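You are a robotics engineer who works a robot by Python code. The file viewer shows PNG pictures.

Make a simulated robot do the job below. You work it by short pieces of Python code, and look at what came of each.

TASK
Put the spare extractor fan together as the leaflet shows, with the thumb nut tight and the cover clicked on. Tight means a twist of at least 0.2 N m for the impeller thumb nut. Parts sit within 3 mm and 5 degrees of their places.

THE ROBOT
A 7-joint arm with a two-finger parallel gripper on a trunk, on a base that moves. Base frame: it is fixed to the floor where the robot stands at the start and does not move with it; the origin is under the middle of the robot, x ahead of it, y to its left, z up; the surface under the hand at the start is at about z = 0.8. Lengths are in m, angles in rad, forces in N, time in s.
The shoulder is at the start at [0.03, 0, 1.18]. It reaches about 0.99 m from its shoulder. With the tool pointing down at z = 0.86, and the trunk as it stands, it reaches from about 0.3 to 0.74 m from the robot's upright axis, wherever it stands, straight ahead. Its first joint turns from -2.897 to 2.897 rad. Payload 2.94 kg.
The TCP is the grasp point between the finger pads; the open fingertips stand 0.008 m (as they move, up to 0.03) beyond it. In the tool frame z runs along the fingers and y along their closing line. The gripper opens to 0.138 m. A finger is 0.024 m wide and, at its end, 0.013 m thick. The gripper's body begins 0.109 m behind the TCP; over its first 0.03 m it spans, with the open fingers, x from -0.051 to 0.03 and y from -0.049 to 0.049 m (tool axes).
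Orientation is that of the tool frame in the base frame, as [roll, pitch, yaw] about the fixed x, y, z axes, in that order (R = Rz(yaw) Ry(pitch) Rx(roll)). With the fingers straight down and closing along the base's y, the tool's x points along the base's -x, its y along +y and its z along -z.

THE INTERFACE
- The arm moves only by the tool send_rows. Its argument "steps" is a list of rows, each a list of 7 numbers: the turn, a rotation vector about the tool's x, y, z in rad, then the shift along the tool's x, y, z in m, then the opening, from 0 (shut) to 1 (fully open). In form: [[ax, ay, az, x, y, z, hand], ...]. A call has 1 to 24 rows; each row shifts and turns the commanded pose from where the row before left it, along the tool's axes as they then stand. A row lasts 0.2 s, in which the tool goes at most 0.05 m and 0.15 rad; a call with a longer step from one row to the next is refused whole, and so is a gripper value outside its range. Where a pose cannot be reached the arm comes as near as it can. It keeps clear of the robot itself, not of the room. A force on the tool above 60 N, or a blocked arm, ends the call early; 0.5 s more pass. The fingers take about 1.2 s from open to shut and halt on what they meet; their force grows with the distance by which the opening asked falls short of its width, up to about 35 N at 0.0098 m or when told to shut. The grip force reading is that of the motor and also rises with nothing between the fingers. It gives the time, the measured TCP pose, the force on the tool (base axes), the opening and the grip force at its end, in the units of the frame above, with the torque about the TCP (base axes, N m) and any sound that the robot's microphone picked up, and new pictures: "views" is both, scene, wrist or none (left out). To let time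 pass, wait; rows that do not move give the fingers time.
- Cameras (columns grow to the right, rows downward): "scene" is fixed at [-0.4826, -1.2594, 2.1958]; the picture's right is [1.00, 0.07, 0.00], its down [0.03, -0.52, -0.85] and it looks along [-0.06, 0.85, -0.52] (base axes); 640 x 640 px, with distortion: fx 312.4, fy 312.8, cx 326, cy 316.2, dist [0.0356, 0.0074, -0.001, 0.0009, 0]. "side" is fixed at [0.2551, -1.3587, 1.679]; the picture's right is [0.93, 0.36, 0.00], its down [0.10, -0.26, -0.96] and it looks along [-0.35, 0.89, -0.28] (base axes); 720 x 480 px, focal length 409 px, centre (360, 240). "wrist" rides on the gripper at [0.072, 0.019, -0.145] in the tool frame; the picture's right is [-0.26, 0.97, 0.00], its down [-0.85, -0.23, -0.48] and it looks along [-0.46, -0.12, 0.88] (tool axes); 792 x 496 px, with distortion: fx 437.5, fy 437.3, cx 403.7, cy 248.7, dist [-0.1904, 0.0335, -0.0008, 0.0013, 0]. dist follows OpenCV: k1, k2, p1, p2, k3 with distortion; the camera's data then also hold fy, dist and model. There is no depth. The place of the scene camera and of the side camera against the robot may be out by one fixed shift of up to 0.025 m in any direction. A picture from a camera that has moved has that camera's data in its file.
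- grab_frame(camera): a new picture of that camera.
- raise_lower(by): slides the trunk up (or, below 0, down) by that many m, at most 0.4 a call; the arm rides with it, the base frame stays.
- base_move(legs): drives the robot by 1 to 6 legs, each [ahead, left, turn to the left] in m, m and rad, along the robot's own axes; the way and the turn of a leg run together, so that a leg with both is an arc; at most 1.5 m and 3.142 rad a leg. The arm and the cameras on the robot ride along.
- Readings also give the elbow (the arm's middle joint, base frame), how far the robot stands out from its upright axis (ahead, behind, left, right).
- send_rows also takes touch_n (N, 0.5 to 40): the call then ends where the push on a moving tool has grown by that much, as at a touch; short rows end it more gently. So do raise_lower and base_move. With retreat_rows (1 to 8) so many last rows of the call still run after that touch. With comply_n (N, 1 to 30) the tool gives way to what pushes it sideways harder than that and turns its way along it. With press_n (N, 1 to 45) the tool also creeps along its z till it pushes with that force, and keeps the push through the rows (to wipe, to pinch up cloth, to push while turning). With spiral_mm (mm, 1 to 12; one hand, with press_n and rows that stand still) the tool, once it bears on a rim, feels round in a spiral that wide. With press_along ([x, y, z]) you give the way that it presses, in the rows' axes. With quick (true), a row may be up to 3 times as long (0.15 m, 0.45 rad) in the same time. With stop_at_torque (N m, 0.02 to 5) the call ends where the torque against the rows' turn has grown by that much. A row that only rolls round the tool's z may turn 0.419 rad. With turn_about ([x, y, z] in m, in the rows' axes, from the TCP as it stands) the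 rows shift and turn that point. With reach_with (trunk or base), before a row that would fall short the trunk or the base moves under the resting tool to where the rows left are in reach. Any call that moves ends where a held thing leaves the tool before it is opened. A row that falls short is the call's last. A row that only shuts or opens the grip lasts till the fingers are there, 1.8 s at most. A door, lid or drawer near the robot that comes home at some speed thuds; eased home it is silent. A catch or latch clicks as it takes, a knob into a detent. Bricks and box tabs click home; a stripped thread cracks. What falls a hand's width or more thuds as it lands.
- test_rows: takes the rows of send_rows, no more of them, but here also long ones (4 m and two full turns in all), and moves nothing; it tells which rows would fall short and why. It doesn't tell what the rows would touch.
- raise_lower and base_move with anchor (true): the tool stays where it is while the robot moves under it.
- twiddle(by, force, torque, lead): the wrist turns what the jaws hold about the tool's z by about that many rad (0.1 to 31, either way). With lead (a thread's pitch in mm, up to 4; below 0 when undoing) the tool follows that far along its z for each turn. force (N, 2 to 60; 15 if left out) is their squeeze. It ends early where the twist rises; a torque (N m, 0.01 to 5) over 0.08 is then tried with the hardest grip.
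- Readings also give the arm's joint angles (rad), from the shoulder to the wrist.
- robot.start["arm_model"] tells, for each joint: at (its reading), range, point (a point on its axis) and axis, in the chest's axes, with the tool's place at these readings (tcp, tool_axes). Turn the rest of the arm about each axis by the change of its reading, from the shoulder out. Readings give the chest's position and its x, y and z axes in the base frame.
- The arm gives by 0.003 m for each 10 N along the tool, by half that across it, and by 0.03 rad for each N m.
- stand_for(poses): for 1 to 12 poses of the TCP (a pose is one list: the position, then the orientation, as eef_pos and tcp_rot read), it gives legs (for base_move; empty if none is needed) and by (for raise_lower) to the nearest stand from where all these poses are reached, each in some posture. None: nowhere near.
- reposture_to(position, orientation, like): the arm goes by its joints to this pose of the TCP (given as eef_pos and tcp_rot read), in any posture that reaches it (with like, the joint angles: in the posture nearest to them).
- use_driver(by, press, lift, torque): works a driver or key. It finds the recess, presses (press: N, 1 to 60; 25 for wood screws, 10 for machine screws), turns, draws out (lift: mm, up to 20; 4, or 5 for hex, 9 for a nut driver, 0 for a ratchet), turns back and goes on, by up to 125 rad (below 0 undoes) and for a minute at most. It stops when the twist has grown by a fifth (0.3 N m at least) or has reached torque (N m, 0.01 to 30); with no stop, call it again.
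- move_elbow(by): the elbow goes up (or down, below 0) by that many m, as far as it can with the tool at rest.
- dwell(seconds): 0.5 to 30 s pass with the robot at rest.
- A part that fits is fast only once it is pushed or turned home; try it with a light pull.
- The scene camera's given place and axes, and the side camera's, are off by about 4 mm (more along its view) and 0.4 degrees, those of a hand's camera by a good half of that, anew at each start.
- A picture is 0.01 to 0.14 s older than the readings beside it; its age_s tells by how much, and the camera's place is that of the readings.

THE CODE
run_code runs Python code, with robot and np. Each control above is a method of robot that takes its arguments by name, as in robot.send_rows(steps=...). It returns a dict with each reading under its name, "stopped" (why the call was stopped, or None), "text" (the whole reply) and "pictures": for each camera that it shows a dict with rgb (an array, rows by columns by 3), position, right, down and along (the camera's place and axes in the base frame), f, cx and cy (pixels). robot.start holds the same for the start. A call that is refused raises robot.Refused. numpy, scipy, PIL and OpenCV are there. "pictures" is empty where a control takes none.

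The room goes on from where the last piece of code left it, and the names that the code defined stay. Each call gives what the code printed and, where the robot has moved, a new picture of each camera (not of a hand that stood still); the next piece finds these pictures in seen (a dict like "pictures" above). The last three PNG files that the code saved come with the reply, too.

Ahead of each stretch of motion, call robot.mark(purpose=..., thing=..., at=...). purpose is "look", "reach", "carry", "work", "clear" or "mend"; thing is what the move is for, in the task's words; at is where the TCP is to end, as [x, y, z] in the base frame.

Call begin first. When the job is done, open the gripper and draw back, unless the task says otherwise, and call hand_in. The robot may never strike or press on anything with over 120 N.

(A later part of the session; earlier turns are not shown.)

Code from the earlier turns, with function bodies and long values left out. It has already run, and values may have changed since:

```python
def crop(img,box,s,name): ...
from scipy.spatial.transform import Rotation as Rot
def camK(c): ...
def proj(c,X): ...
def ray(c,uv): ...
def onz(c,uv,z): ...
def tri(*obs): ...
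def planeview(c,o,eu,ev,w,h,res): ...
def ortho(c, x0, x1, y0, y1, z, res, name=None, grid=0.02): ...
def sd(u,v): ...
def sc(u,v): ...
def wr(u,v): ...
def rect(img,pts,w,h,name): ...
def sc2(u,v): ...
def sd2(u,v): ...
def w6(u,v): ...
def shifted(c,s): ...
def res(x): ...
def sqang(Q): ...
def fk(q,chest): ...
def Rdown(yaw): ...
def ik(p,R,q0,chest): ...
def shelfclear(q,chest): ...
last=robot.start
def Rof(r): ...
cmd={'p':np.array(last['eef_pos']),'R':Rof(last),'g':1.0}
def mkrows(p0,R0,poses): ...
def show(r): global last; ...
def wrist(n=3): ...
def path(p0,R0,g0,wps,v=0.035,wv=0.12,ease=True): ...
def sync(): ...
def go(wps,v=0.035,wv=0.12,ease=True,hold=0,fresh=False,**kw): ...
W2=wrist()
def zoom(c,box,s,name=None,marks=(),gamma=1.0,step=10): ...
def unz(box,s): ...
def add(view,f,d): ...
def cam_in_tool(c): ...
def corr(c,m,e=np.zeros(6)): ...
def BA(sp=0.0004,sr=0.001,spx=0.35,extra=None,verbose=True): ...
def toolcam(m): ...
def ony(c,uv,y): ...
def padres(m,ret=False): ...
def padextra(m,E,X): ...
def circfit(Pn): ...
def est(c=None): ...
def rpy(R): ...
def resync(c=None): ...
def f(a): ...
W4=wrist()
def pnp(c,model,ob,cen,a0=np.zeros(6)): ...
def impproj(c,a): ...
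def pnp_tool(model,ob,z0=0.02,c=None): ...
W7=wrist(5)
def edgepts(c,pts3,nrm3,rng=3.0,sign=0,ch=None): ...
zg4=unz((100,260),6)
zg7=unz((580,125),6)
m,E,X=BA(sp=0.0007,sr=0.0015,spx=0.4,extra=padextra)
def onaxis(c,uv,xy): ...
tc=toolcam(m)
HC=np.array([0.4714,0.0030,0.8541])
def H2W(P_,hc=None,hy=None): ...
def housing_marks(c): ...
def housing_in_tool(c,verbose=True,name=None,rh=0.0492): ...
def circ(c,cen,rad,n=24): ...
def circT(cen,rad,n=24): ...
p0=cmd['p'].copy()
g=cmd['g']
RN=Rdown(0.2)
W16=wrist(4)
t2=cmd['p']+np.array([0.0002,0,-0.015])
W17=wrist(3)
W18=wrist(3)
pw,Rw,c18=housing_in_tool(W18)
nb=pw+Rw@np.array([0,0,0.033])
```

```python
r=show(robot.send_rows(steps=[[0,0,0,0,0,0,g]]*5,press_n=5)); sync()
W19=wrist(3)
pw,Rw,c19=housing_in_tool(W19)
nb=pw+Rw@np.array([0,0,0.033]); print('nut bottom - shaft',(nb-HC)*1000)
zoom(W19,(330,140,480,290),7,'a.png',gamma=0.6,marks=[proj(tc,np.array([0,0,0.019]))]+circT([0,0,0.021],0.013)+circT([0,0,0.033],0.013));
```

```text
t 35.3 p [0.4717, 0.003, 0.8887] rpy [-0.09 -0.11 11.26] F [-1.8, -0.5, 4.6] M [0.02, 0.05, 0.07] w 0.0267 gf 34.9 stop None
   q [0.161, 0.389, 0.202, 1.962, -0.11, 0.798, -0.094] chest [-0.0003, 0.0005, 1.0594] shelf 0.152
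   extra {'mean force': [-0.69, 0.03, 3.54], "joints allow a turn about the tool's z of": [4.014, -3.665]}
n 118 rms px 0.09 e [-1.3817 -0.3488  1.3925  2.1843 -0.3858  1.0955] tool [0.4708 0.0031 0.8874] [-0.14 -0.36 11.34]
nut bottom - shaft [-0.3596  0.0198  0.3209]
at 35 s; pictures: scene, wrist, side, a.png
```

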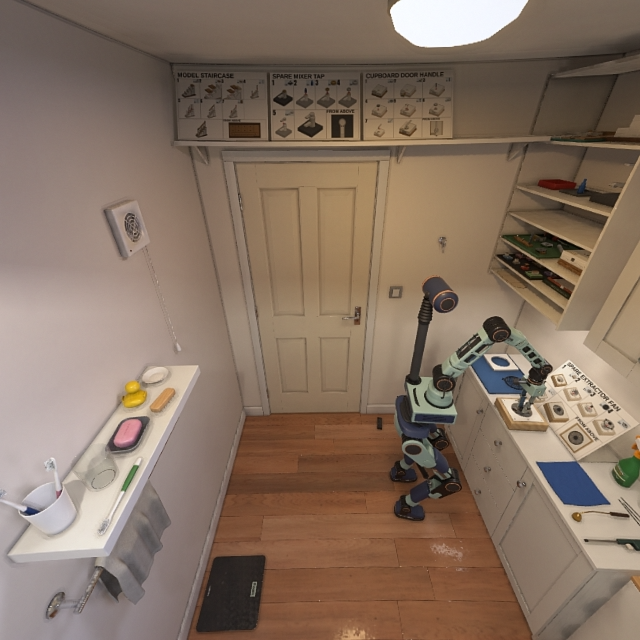

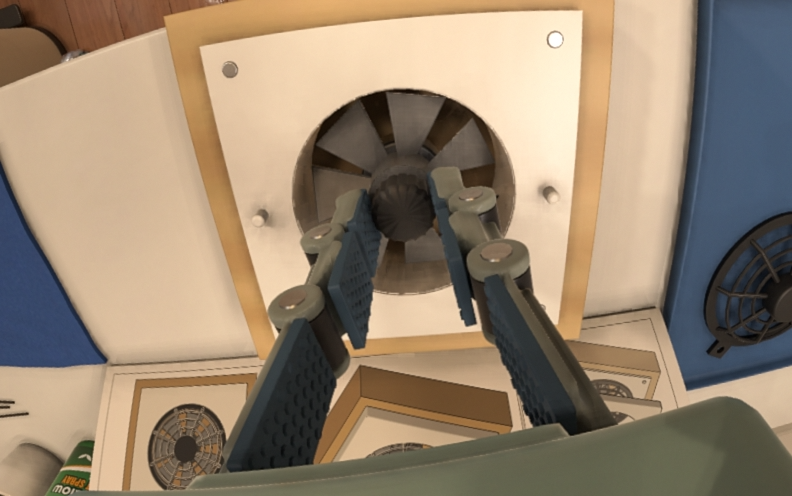

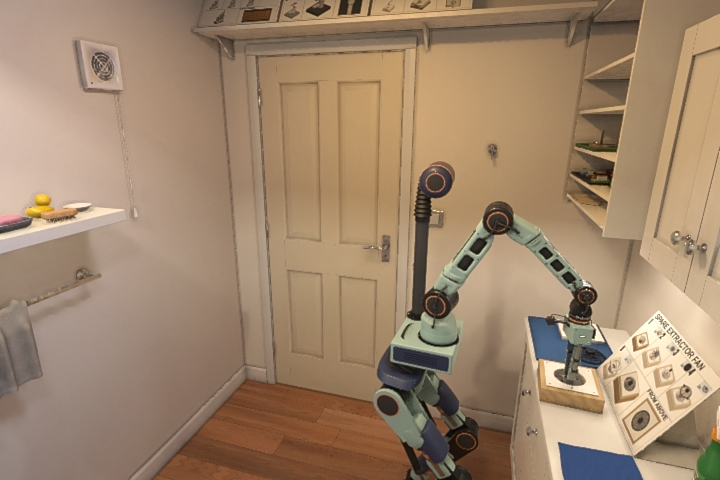

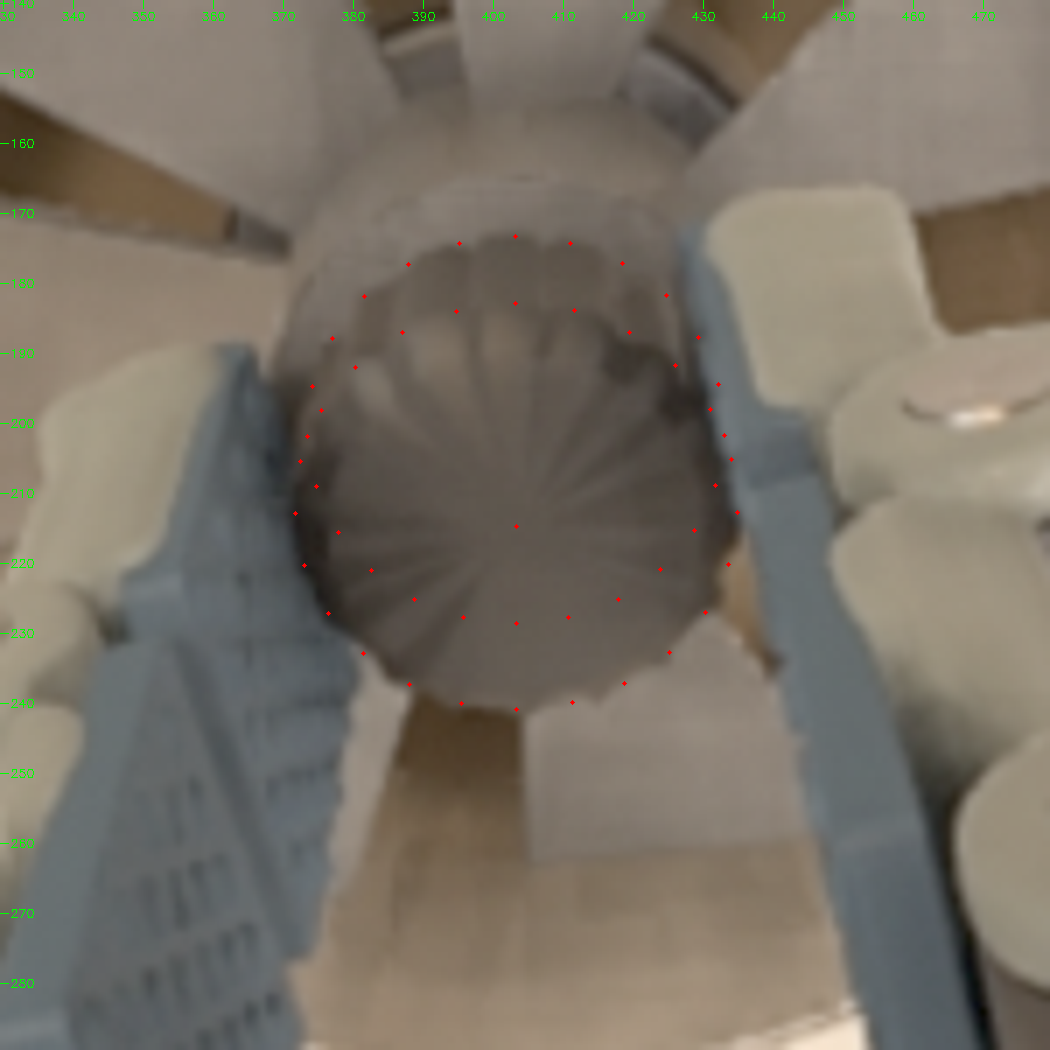

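```python
r=show(robot.twiddle(by=6.3,force=15,torque=0.3,lead=1.0)); print(r['text'])
W20=wrist(4)
pw,Rw,c20=housing_in_tool(W20)
zoom(W20,(330,140,480,290),7,'a.png',gamma=0.6,marks=[proj(c20,HC+[0,0,0.0143])]+circ(c20,HC+[0,0,0.0123],0.013)+circ(c20,HC+[0,0,0.0003],0.013));
```

```text
t 52.7 p [0.471, 0.0039, 0.8878] rpy [  -0.15    0.11 -169.57] F [0.3, 0.5, 0.2] M [-0.03, 0.03, 0.01] w 0.0404 gf 0.0 stop None
   q [-0.6, 0.483, -0.728, 1.96, 0.426, 0.853, 2.604] chest [-0.0, 0.0005, 1.0594] shelf 0.143
   extra {'mean force': [0.05, -0.01, -0.2], 'fingers rolled': 6.301, 'strokes': 3}
clock: 52.7
eef_pos: [0.471, 0.0039, 0.8878]
tcp_rot: [-3.139, -0.002, 0.182]
wrist_force: [0.3, 0.5, 0.2]
mean force: [0.05, -0.01, -0.2]
moment: [-0.03, 0.03, 0.01]
gripper_width: 0.0404
grip_force: 0.0
joint angles: [-0.6, 0.483, -0.728, 1.96, 0.426, 0.853, 2.604]
elbow: [0.2038, 0.09, 1.3666]
trunk travel left (down, up): [-0.28, 0.174]
robot x, y, heading: [-0.0004, 0.0008, 0.002]
stands out: [0.57, 0.283, 0.283, 0.283]
chest position: [-0.0, 0.0005, 1.0594]
chest axes: [[1.0, 0.0, 0.0], [0.0, 1.0, 0.0], [0.0, 0.0, 1.0]]
fingers rolled: 6.301
strokes: 3
n 115 rms px 0.1 e [ 0.9062 -3.2093 -0.5531  0.3962 -0.8808 -0.106 ] tool [0.4714 0.003  0.8863] [  -0.04   -0.06 -169.49]
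at 53 s; pictures: scene, wrist, side, a.png
```

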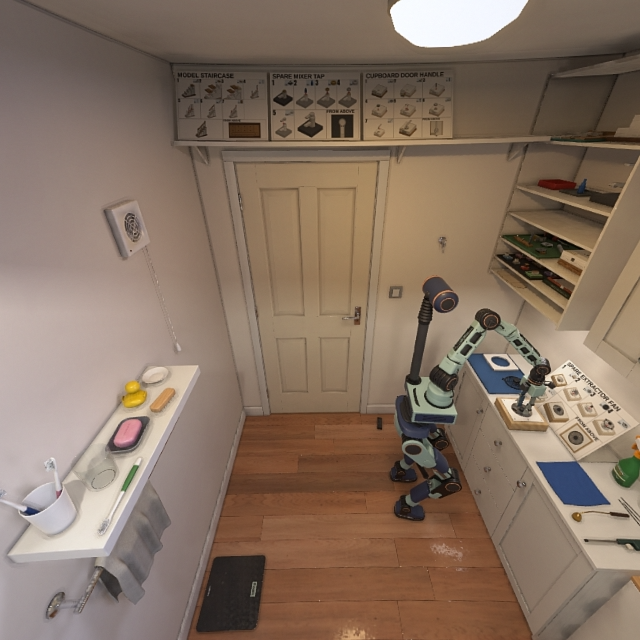

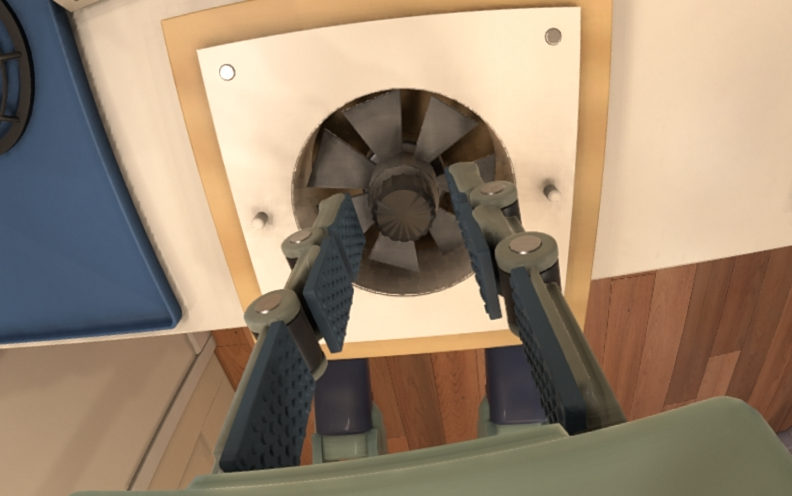

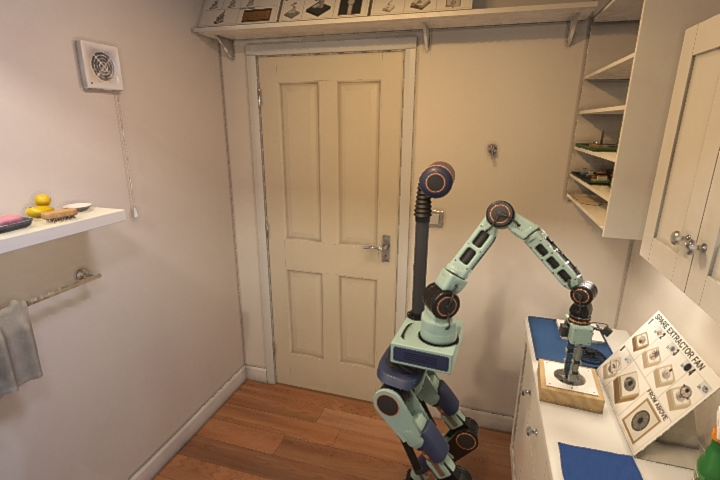

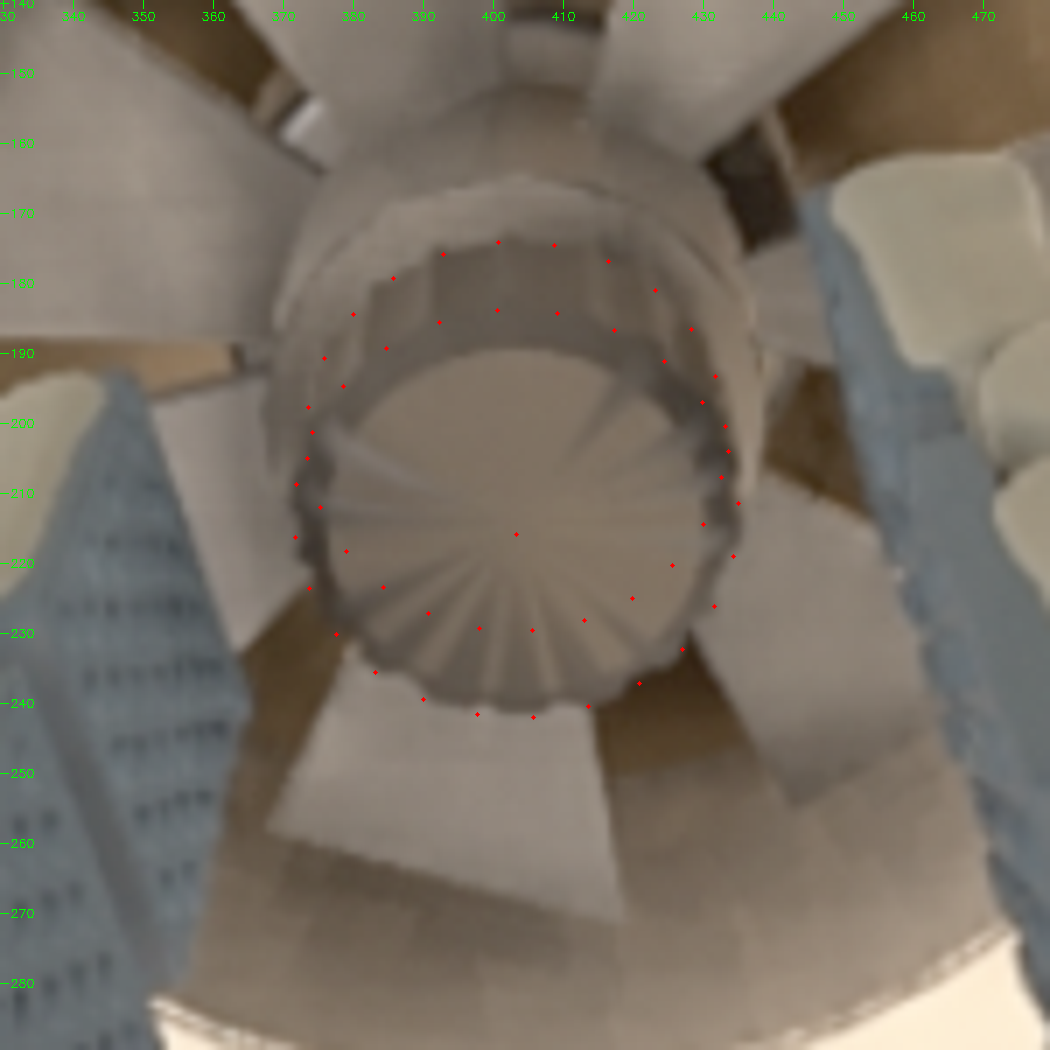

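```python
r=show(robot.twiddle(by=31,force=15,torque=0.3,lead=1.0)); print(r['text'])
W21=wrist(4)
pw,Rw,c21=housing_in_tool(W21)
zoom(W21,(330,140,480,290),7,'a.png',gamma=0.6,marks=[proj(c21,HC+[0,0,0.0093])]+circ(c21,HC+[0,0,0.0073],0.013)+circ(c21,HC+[0,0,-0.0047],0.013));
```

```text
t 129.0 p [0.4706, 0.0033, 0.8851] rpy [   0.44    0.52 -129.52] F [-0.3, -0.5, 0.6] M [-0.01, -0.01, 0.01] w 0.0402 gf 0.0 stop the twist at the wrist rose to the torque asked for
   q [-0.494, 0.445, -0.588, 1.974, 0.34, 0.808, 1.976] chest [-0.0, 0.0005, 1.0594] shelf 0.147
   extra {'mean force': [-0.16, 0.23, 0.05], 'fingers rolled': 18.099, 'strokes': 9}
clock: 129.0
eef_pos: [0.4706, 0.0033, 0.8851]
tcp_rot: [3.134, -0.009, 0.881]
wrist_force: [-0.3, -0.5, 0.6]
mean force: [-0.16, 0.23, 0.05]
moment: [-0.01, -0.01, 0.01]
gripper_width: 0.0402
grip_force: 0.0
joint angles: [-0.494, 0.445, -0.588, 1.974, 0.34, 0.808, 1.976]
elbow: [0.1988, 0.068, 1.3715]
trunk travel left (down, up): [-0.28, 0.174]
robot x, y, heading: [-0.0004, 0.0008, 0.002]
stands out: [0.553, 0.283, 0.283, 0.283]
chest position: [-0.0, 0.0005, 1.0594]
chest axes: [[1.0, 0.0, 0.0], [0.0, 1.0, 0.0], [0.0, 0.0, 1.0]]
fingers rolled: 18.099
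strokes: 9
stopped: the twist at the wrist rose to the torque asked for
n 105 rms px 0.11 e [ 0.9627 -2.7205 -0.4796  2.7939 -0.0662  0.8863] tool [0.471  0.0027 0.8832] [   0.41    0.27 -129.46]
at 129 s; pictures: scene, wrist, side, a.png
```

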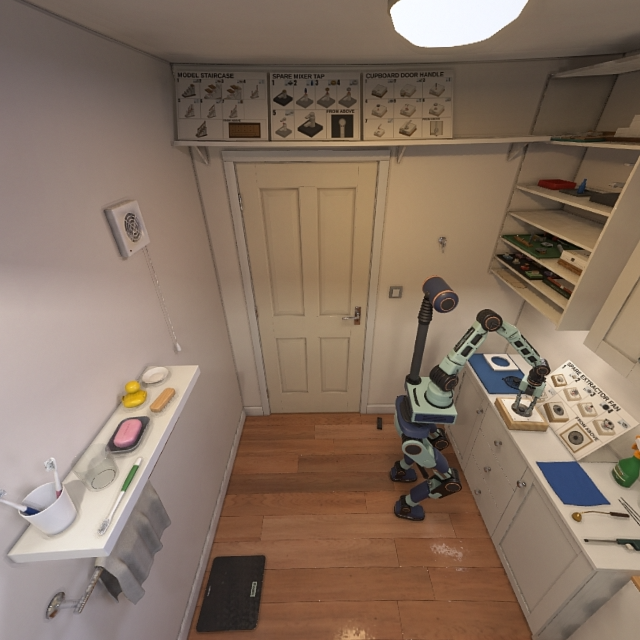

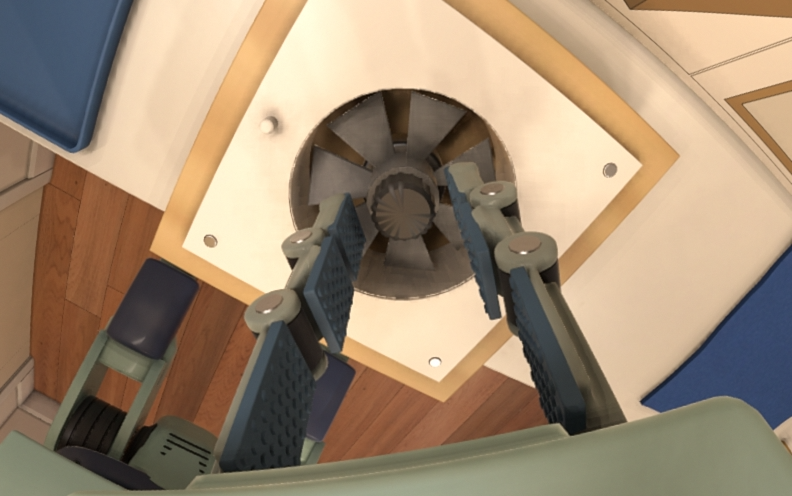

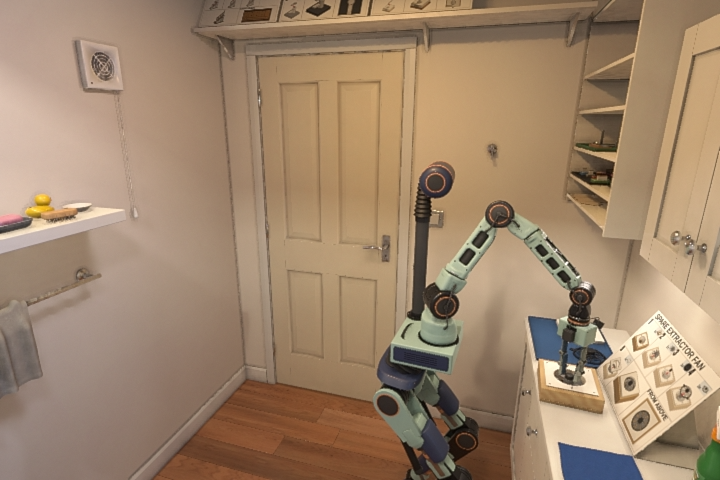

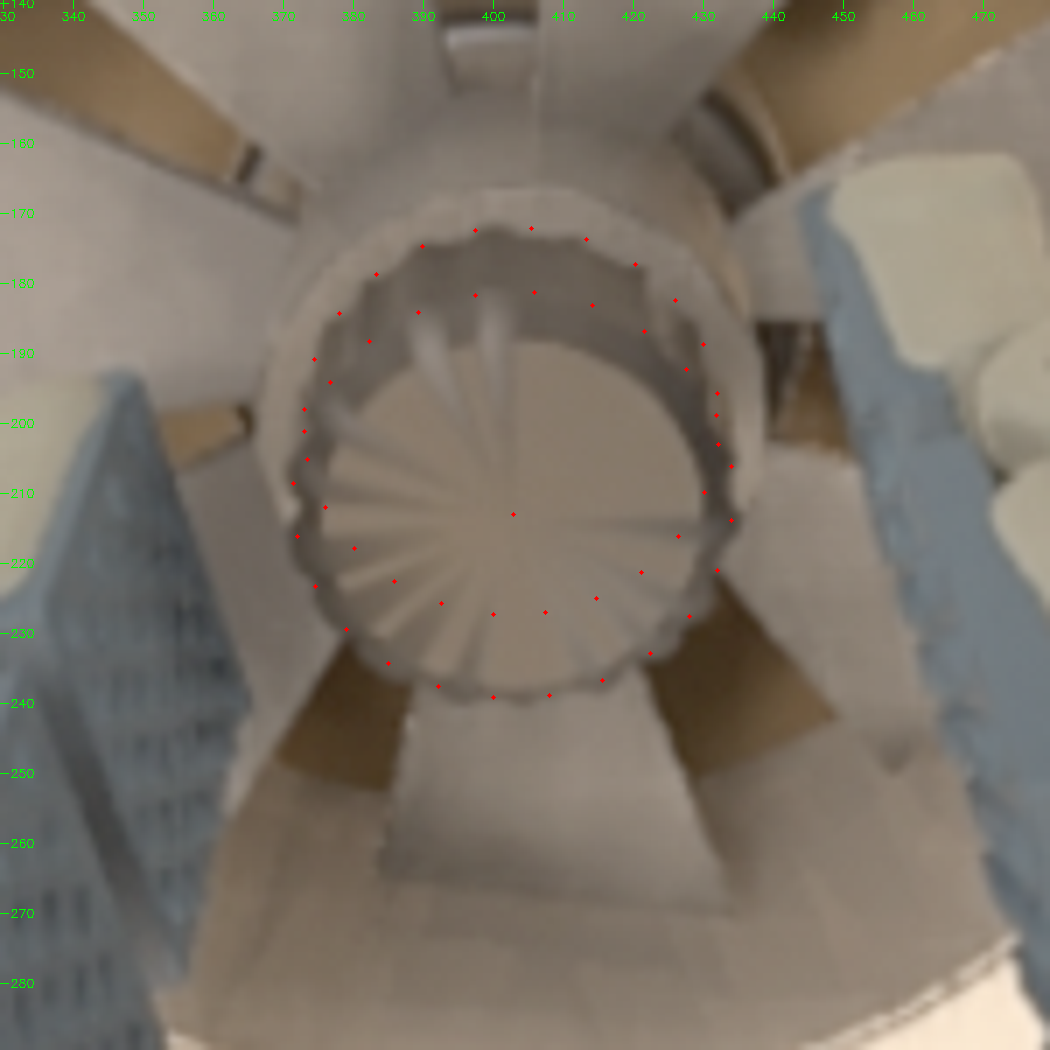

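```python
c4=corr(W4,m,E['W4']); c7=corr(W7,m,E['W7'])
print('junction',tri((c4,zg4(494,548)),(c7,zg7(620,576))))
print('bend',tri((c4,zg4(488,290)),(c7,zg7(622,320))))
print('spoke foot',tri((c4,zg4(522,195)),(c7,zg7(588,243))))
print('junction2',tri((c4,zg4(395,557)),(c7,zg7(525,630))))
GC=(X['ear1']+X['ear2'])/2; d=X['ear2']-X['ear1']; GA=np.arctan2(d[1],d[0]); print(GC,np.linalg.norm(d),np.degrees(GA))
cap=onz(c7,np.array([zg7(*p) for p in [(690,613),(778,690),(740,810),(600,870),(524,780),(575,672)]]),0.829); print(circfit(cap))
ring=onz(c7,np.array([zg7(*p) for p in [(954,510),(900,310),(620,196),(300,318),(108,700),(180,930),(450,1041),(780,885)]]),0.807); print(circfit(ring))
hole=onz(c4,np.array([zg4(*p) for p in [(725,180),(757,156),(793,196),(765,218)]]),0.807); print(circfit(hole))
# pins
c16=housing_in_tool(W16,verbose=False)[2]; c20=housing_in_tool(W20,verbose=False)[2]
zoom(W19,(235,195,285,240),16,'a.png',step=5);zoom(W20,(525,168,575,213),16,'b.png',step=5)
# cover
c2=corr(W2,m,E['W2'])
ortho(c2,0.44,0.66,0.35,0.57,0.820,0.00022,'c.png');
```

```text
junction (array([0.552 , 0.2691, 0.8202]), [0.0001, 0.0001])
bend (array([0.5218, 0.2704, 0.8159]), [0.0002, 0.0002])
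spoke foot (array([0.5158, 0.271 , 0.8075]), [0.0, 0.0])
junction2 (array([0.5563, 0.2571, 0.8199]), [0.0, 0.0])
[0.5685 0.2684 0.807 ] 0.1281973453898358 -25.55590370935432
(array([0.5701, 0.2697]), np.float64(0.016946753653673284))
(array([0.5677, 0.2681]), np.float64(0.05810073786299203))
(array([0.5106, 0.296 ]), np.float64(0.0035674690979220465))
at 129 s; pictures: a.png, b.png, c.png
```

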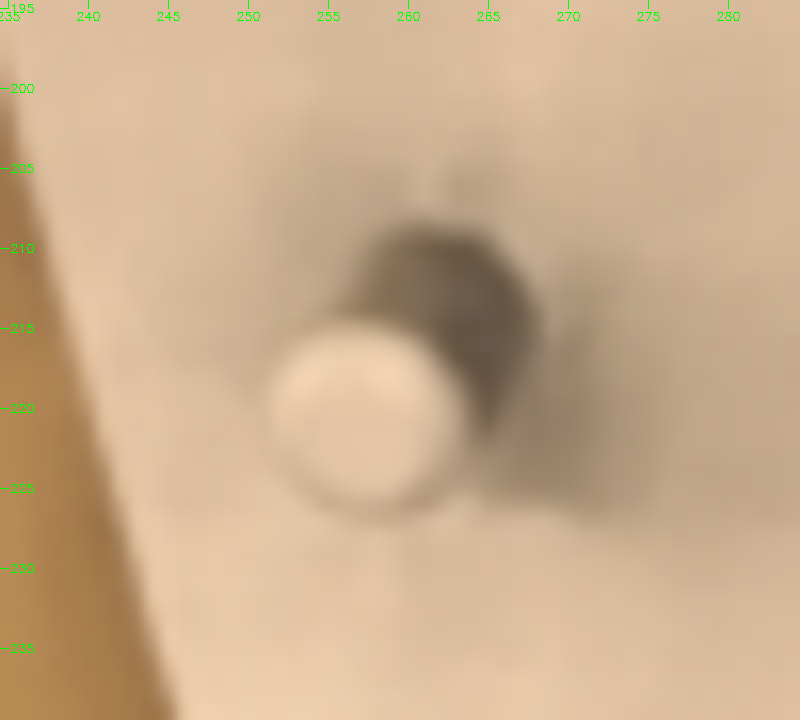

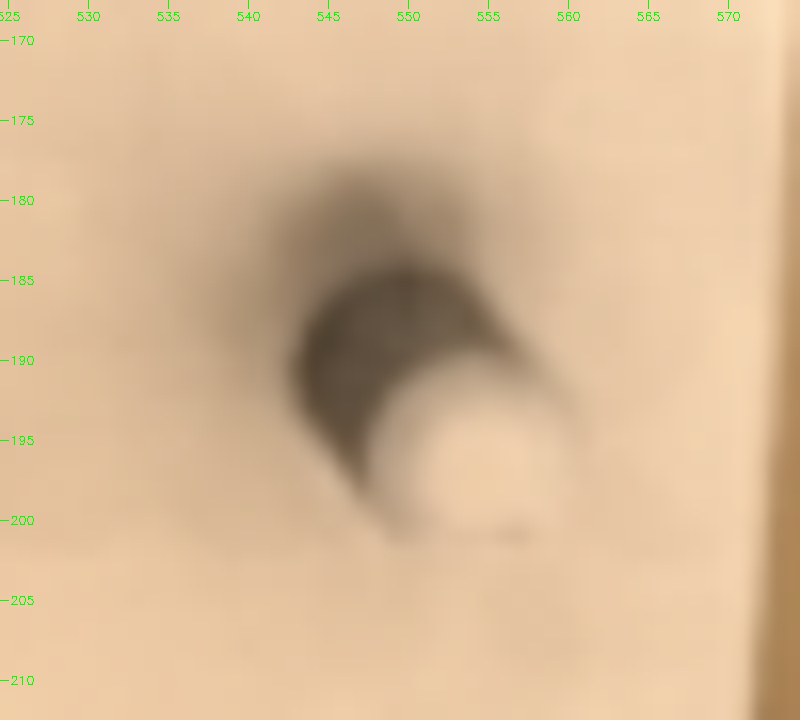

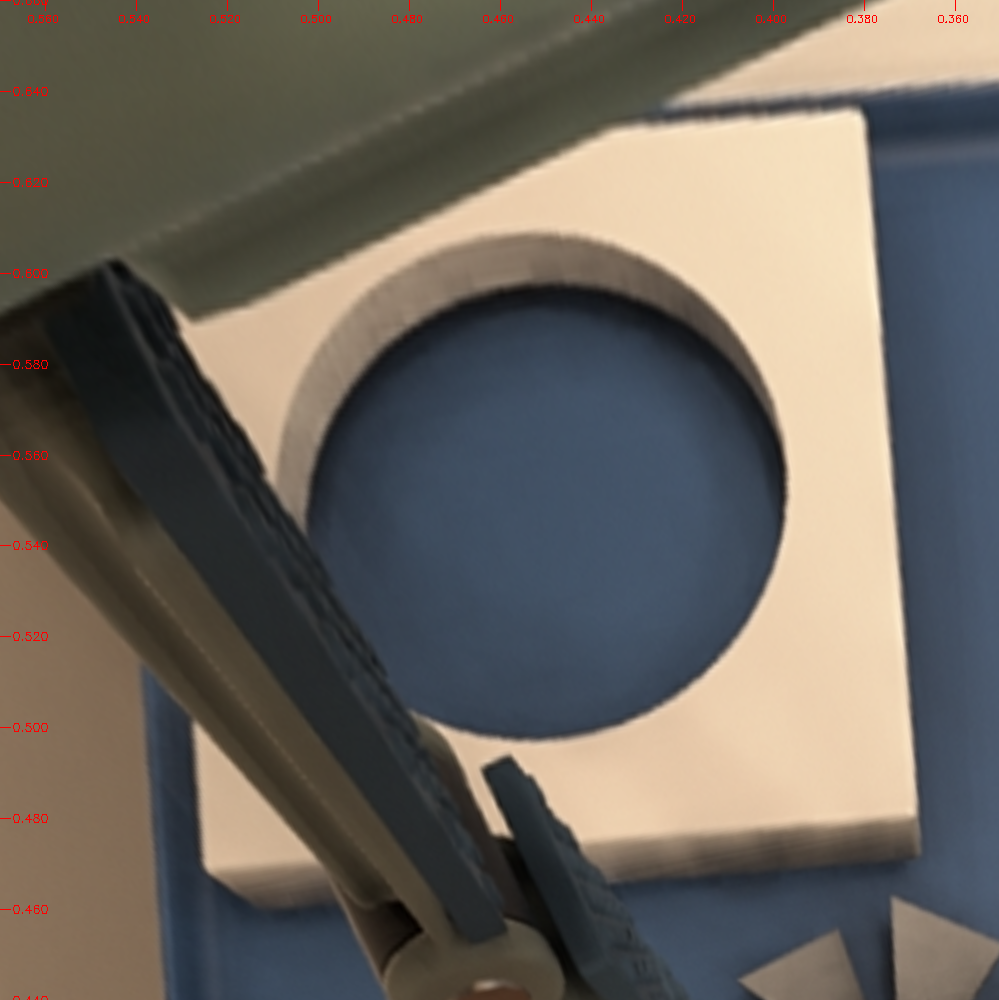

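```python
resync(W21); cmd['g']=0.292
p0=cmd['p'].copy(); y0=np.radians(-129.5); yG=GA-np.pi/2
robot.mark(purpose='clear',thing='thumb nut',at=[0.471,0.003,0.91])
wps=[([p0[0],p0[1],0.906],Rdown(y0),0.31),([0.474,0.04,0.916],Rdown(y0+0.02),0.35),([0.51,0.19,0.91],Rdown(yG-0.05),0.40),([0.562,0.26,0.892],Rdown(yG),0.41),([0.5685,0.2684,0.878],Rdown(yG),0.41)]
qq=np.array(last['joint angles']); chh=np.array(last['chest position'])
for p,R,_ in path(cmd['p'],cmd['R'],0.3,wps):
    qq=ik(p,R,qq,chh); print(np.round(p,3),round(shelfclear(qq,chh),3),end=' | ')
print(robot.test_rows(steps=mkrows(cmd['p'],cmd['R'],path(cmd['p'],cmd['R'],0.3,wps)))['text'])
robot.mark(purpose='reach',thing='guard',at=[0.5685,0.2684,0.8525])
r=go(wps,v=0.032,views='none')
W22=wrist(4); print(est(W22)[0],rpy(est(W22)[1]))
c22=corr(W22,m)
gk=['ear1','ear2','earc','earcb','earc2','earc2b','gcap']
zoom(W22,(220,50,600,330),4,'a.png',gamma=0.6,marks=[proj(c22,X[k]) for k in gk]+circ(c22,[GC[0],GC[1],0.830],0.017),step=20);
```

```text
est [0.4696 0.0027 0.8845] [   0.45    0.47 -129.51]
[0.47  0.003 0.902] 0.139 | [0.473 0.028 0.913] 0.125 | [0.478 0.056 0.915] 0.117 | [0.485 0.085 0.914] 0.113 | [0.492 0.114 0.913] 0.11 | [0.499 0.142 0.912] 0.108 | [0.506 0.171 0.911] 0.105 | [0.516 0.198 0.908] 0.102 | [0.533 0.221 0.902] 0.1 | [0.551 0.245 0.896] 0.1 | [0.564 0.262 0.889] 0.104 | [0.568 0.268 0.878] 0.11 | every row is in reach
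t 132.0 p [0.5704, 0.2679, 0.8776] rpy [  -0.15   -0.23 -115.66] F [-0.1, 0.3, 0.0] M [0.02, -0.01, 0.0] w 0.0555 gf 0.0 stop None
   q [-0.709, 0.833, -0.424, 1.276, 0.347, 1.108, 2.271] chest [0.0001, 0.0005, 1.0594] shelf 0.11
   extra {"joints allow a turn about the tool's z of": [1.047, -5.934]}
   err mm [ 1.9 -0.5 -0.4]
[0.5695 0.2685 0.8777] [  -0.16   -0.27 -115.67]
at 132 s; pictures: scene, wrist, side, a.png
```

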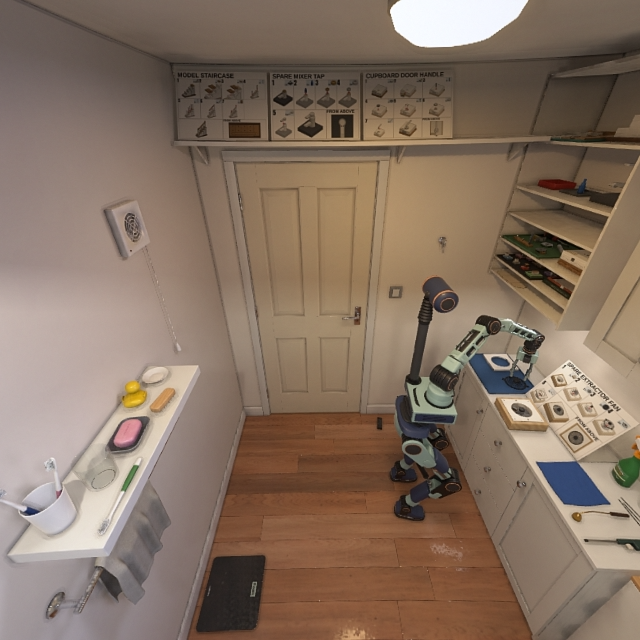

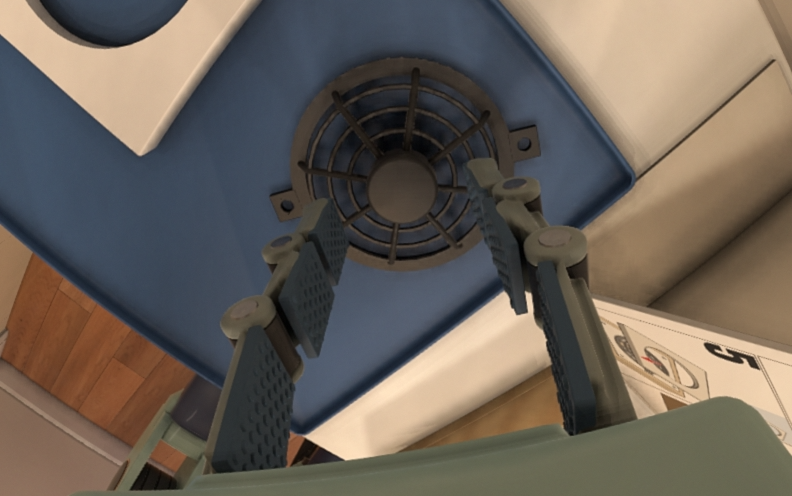

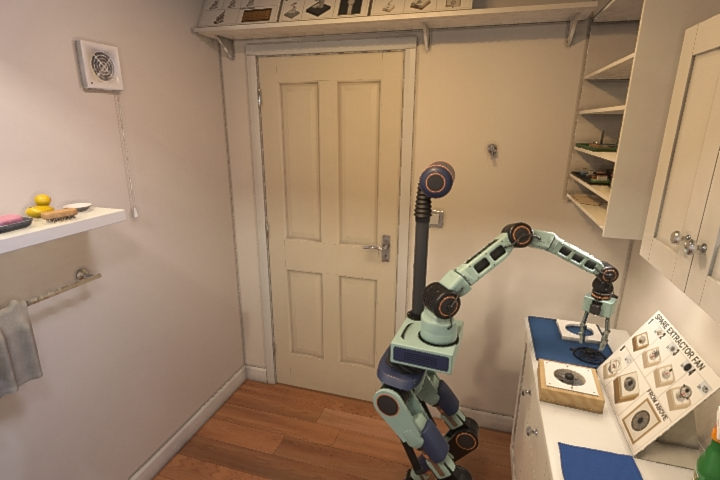

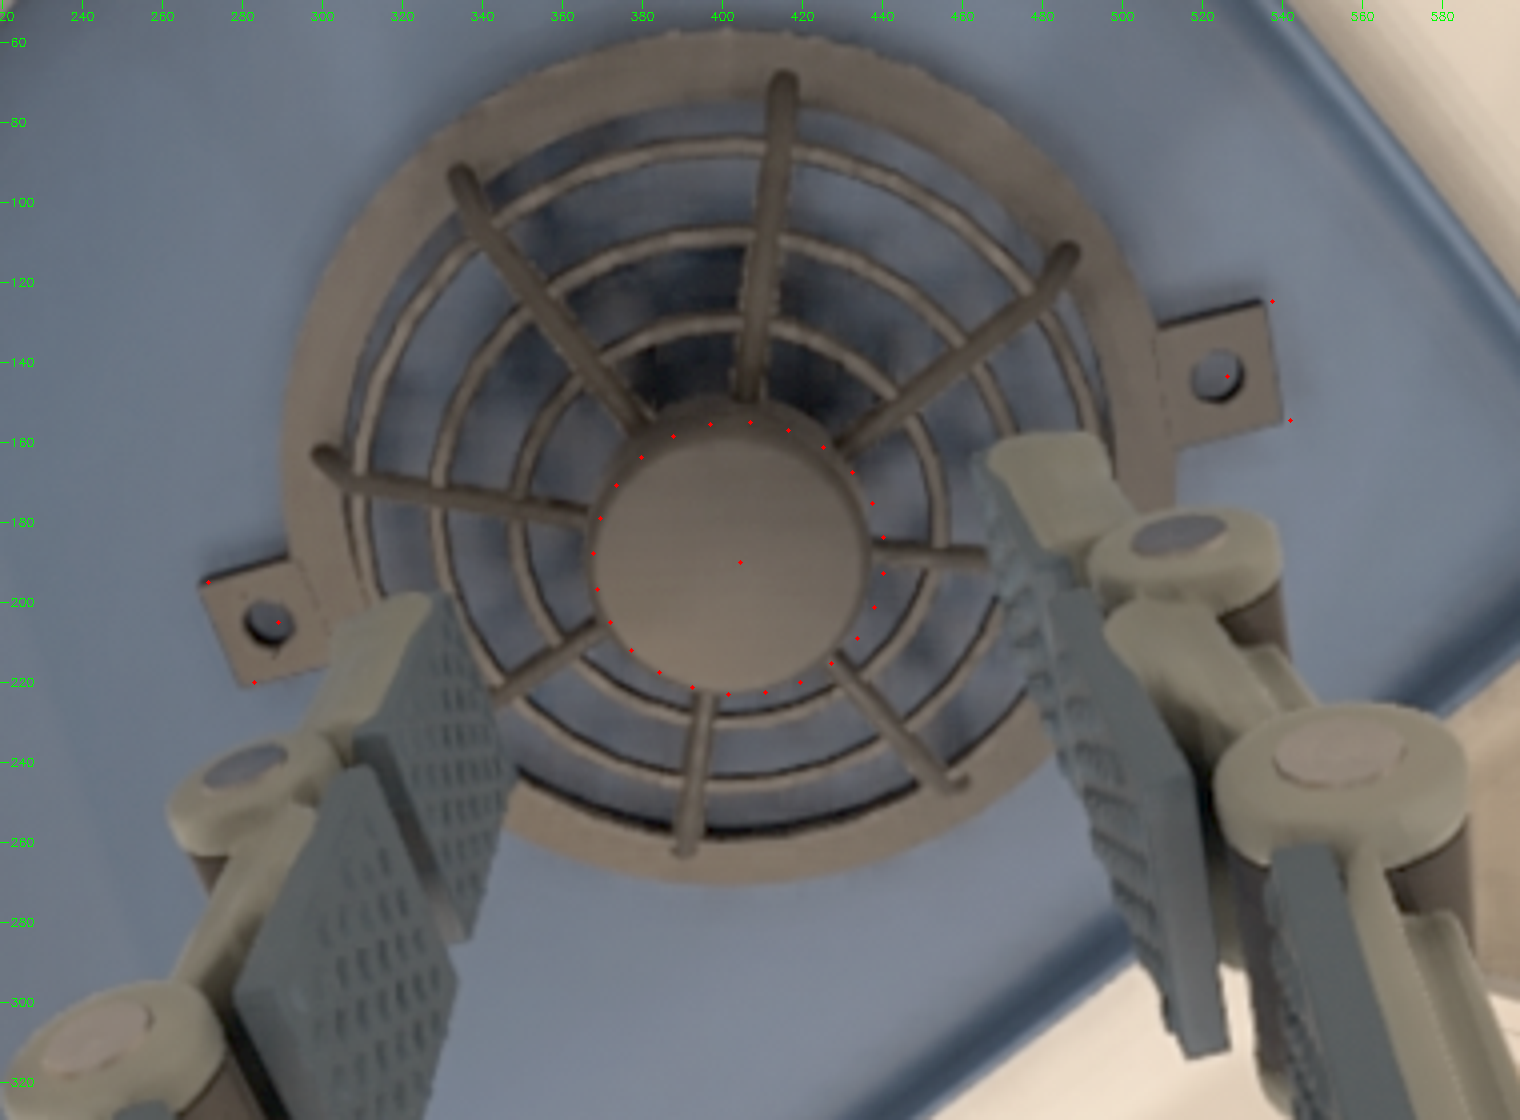

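```python
z22=unz((220,50),4)
# guard frame: y along ear1->ear2, origin at the ring's top centre
Rg=Rot.from_euler('z',-(GA-np.pi/2)).as_matrix()
GM={k:Rg@(X[k]-GC) for k in gk}; print(GM)
GM={'ear1':np.array([0,-0.0641,0]),'ear2':np.array([0,0.0641,0]),'earc':np.array([0.0079,-0.0711,0]),'earcb':np.array([-0.0079,-0.0711,0]),'earc2':np.array([-0.0079,0.0711,0]),'earc2b':np.array([0.0079,0.0711,0]),'gcap':np.array([0,0,0.0235])}
ob={'ear1':z22(270,624),'ear2':z22(1218,377),'earcb':z22(198,586),'earc':z22(243,688),'earc2':z22(1265,304),'earc2b':z22(1284,421),'gcap':z22(728,563)}
aG=pnp_tool(GM,ob,0.07)
pe,Re=est(W22)
gw=pe+Re@aG[:3]; print('guard in world by est',gw)
tgt=cmd['p']+np.r_[(gw-pe)[:2],0]; tgt[2]=0.8530+(cmd['p'][2]-pe[2])+0.0005
t1=tgt.copy(); t1[2]=0.868
r=go([(t1,cmd['R'],0.39),(tgt,cmd['R'],0.36)],v=0.008,views='none',touch_n=3)
W23=wrist(4); print(est(W23)[0],rpy(est(W23)[1]))
zoom(W23,(220,50,600,330),4,'a.png',gamma=0.6,marks=[proj(tc,np.array([0,0,0.0225]))],step=20);
```

```text
{'ear1': array([ 0.    , -0.0641,  0.    ]), 'ear2': array([ 0.    ,  0.0641, -0.    ]), 'earc': array([ 0.0076, -0.0711, -0.0008]), 'earcb': array([-0.0081, -0.0713, -0.0003]), 'earc2': array([-0.0082,  0.0713, -0.0003]), 'earc2b': array([ 0.0078,  0.0714, -0.0004]), 'gcap': array([-0.0001,  0.0002,  0.0232])}
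in tool mm [ 0.1652 -0.5692 69.9765] rot deg [-0.1541 -0.4303 -0.1621] res 0.53
guard in world by est [0.5687 0.2687 0.8078]
t 133.6 p [0.5691, 0.2687, 0.8531] rpy [  -0.21    0.06 -115.6 ] F [0.3, -0.6, 0.3] M [0.02, 0.02, -0.05] w 0.0494 gf 0.1 stop None
   q [-0.707, 0.86, -0.414, 1.299, 0.36, 1.058, 2.262] chest [-0.0, 0.0005, 1.0594] shelf 0.124
   extra {"joints allow a turn about the tool's z of": [1.047, -5.934]}
   err mm [ 1.4  0.1 -0.7]
[0.5684 0.2683 0.8536] [  -0.16   -0.02 -115.61]
at 134 s; pictures: scene, wrist, side, a.png
```

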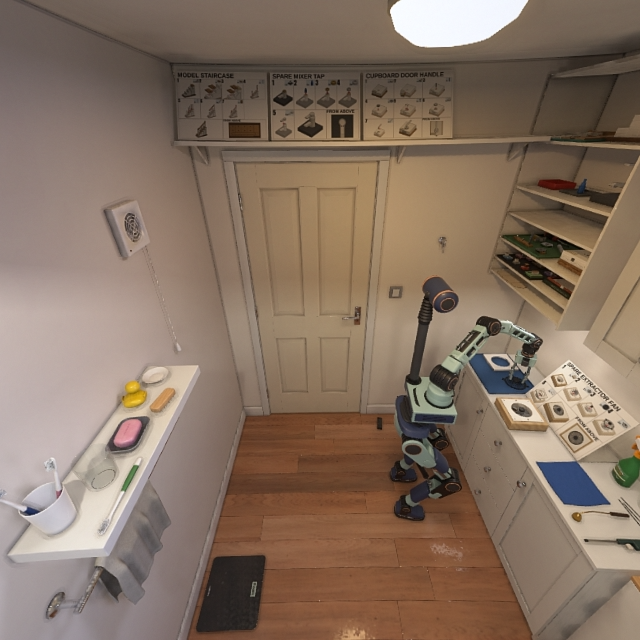

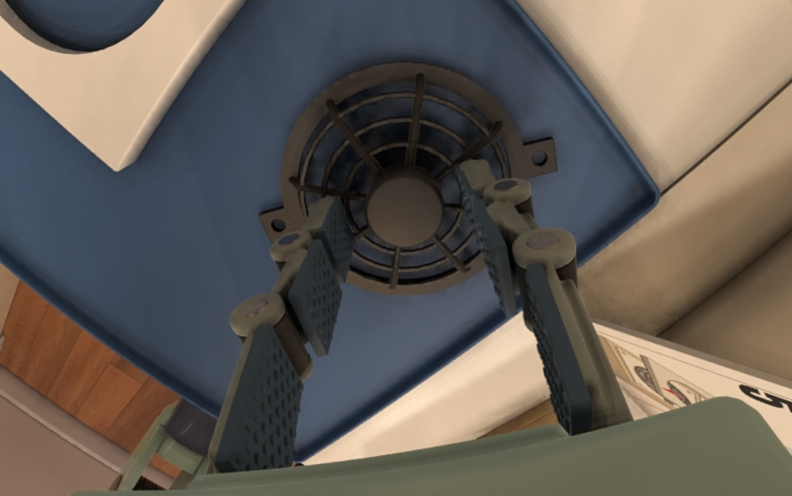

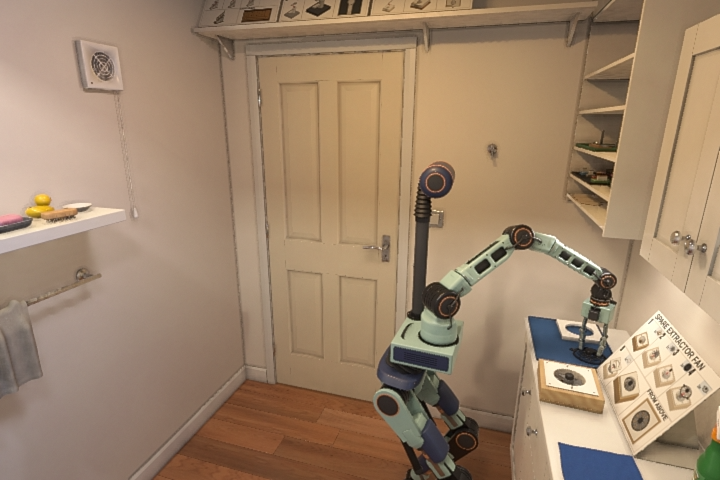

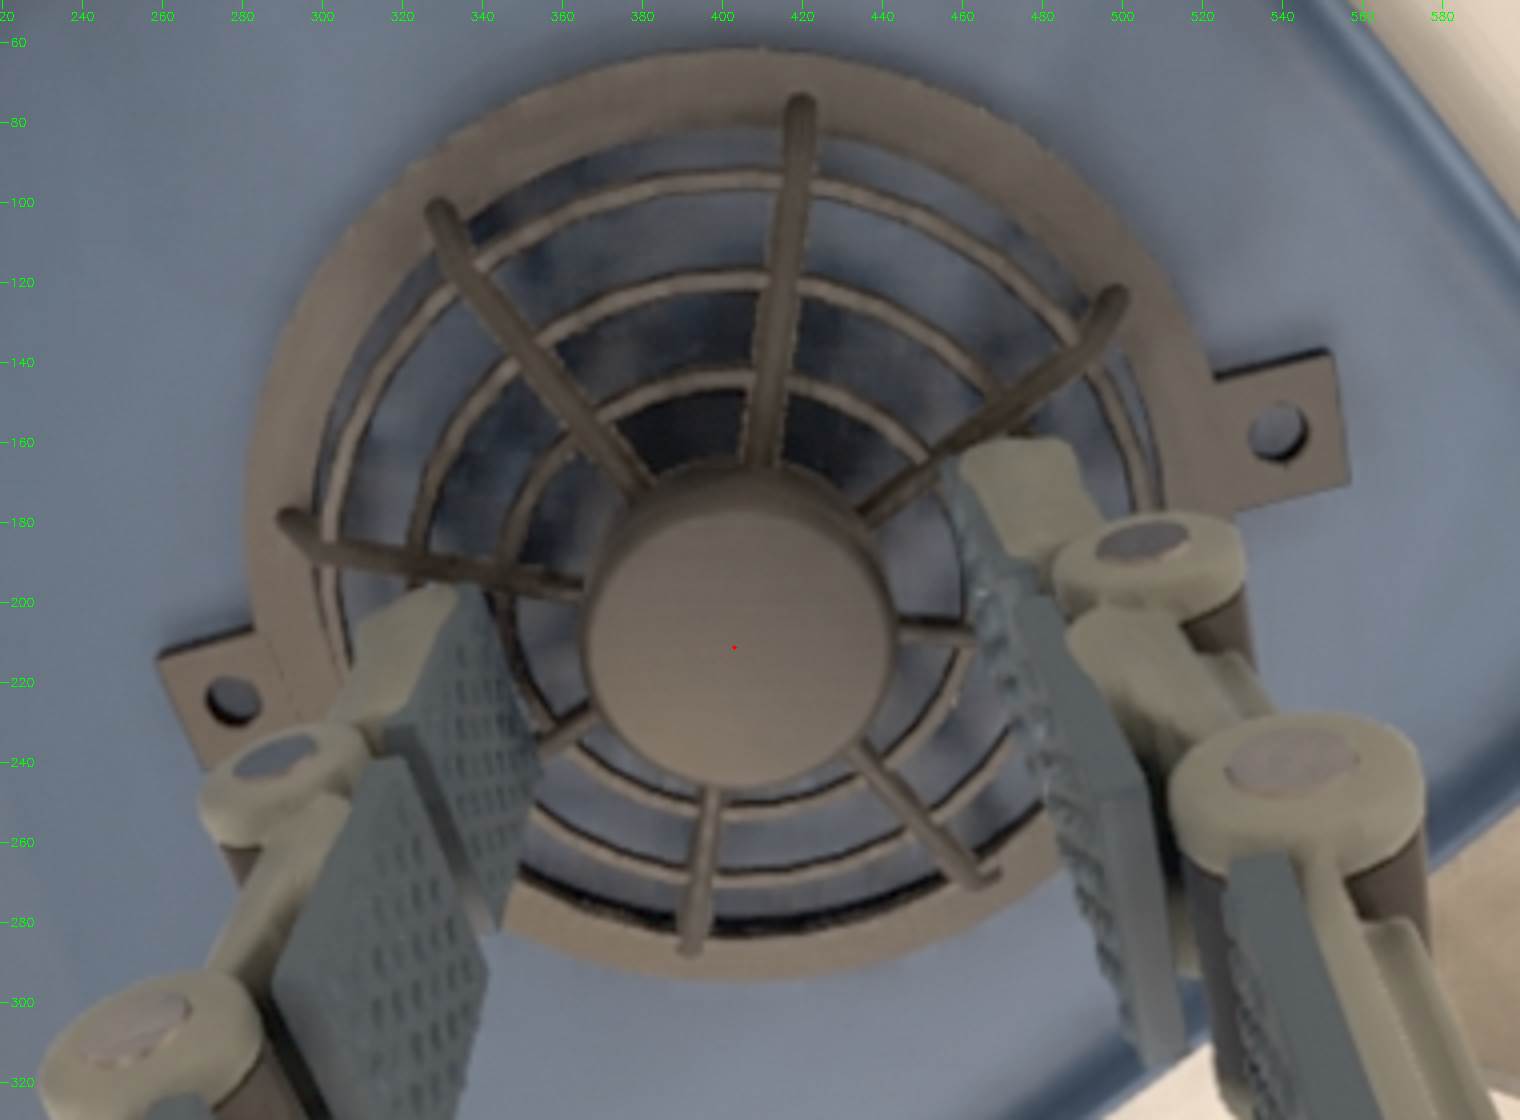

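```python
pg=cmd['p']+cmd['R']@np.array([0,0.0005,0.0006])
rows=mkrows(cmd['p'],cmd['R'],[(pg,cmd['R'],0.30),(pg,cmd['R'],0.15)])
r=show(robot.send_rows(steps=rows)); cmd['p']=pg; cmd['g']=0.15
W24=wrist(4)
zoom(W24,(220,50,600,330),4,'a.png',gamma=0.6,marks=[proj(tc,np.array([0,0,0.0225]))],step=20);
```

```text
t 134.6 p [0.5697, 0.2685, 0.853] rpy [  -0.21    0.06 -115.6 ] F [-0.3, -0.5, 0.3] M [-0.01, 0.05, 0.05] w 0.0333 gf 34.7 stop None
   q [-0.705, 0.862, -0.414, 1.299, 0.36, 1.058, 2.26] chest [-0.0, 0.0005, 1.0594] shelf 0.124
   extra {"joints allow a turn about the tool's z of": [1.047, -5.934]}
at 135 s; pictures: scene, wrist, side, a.png
```

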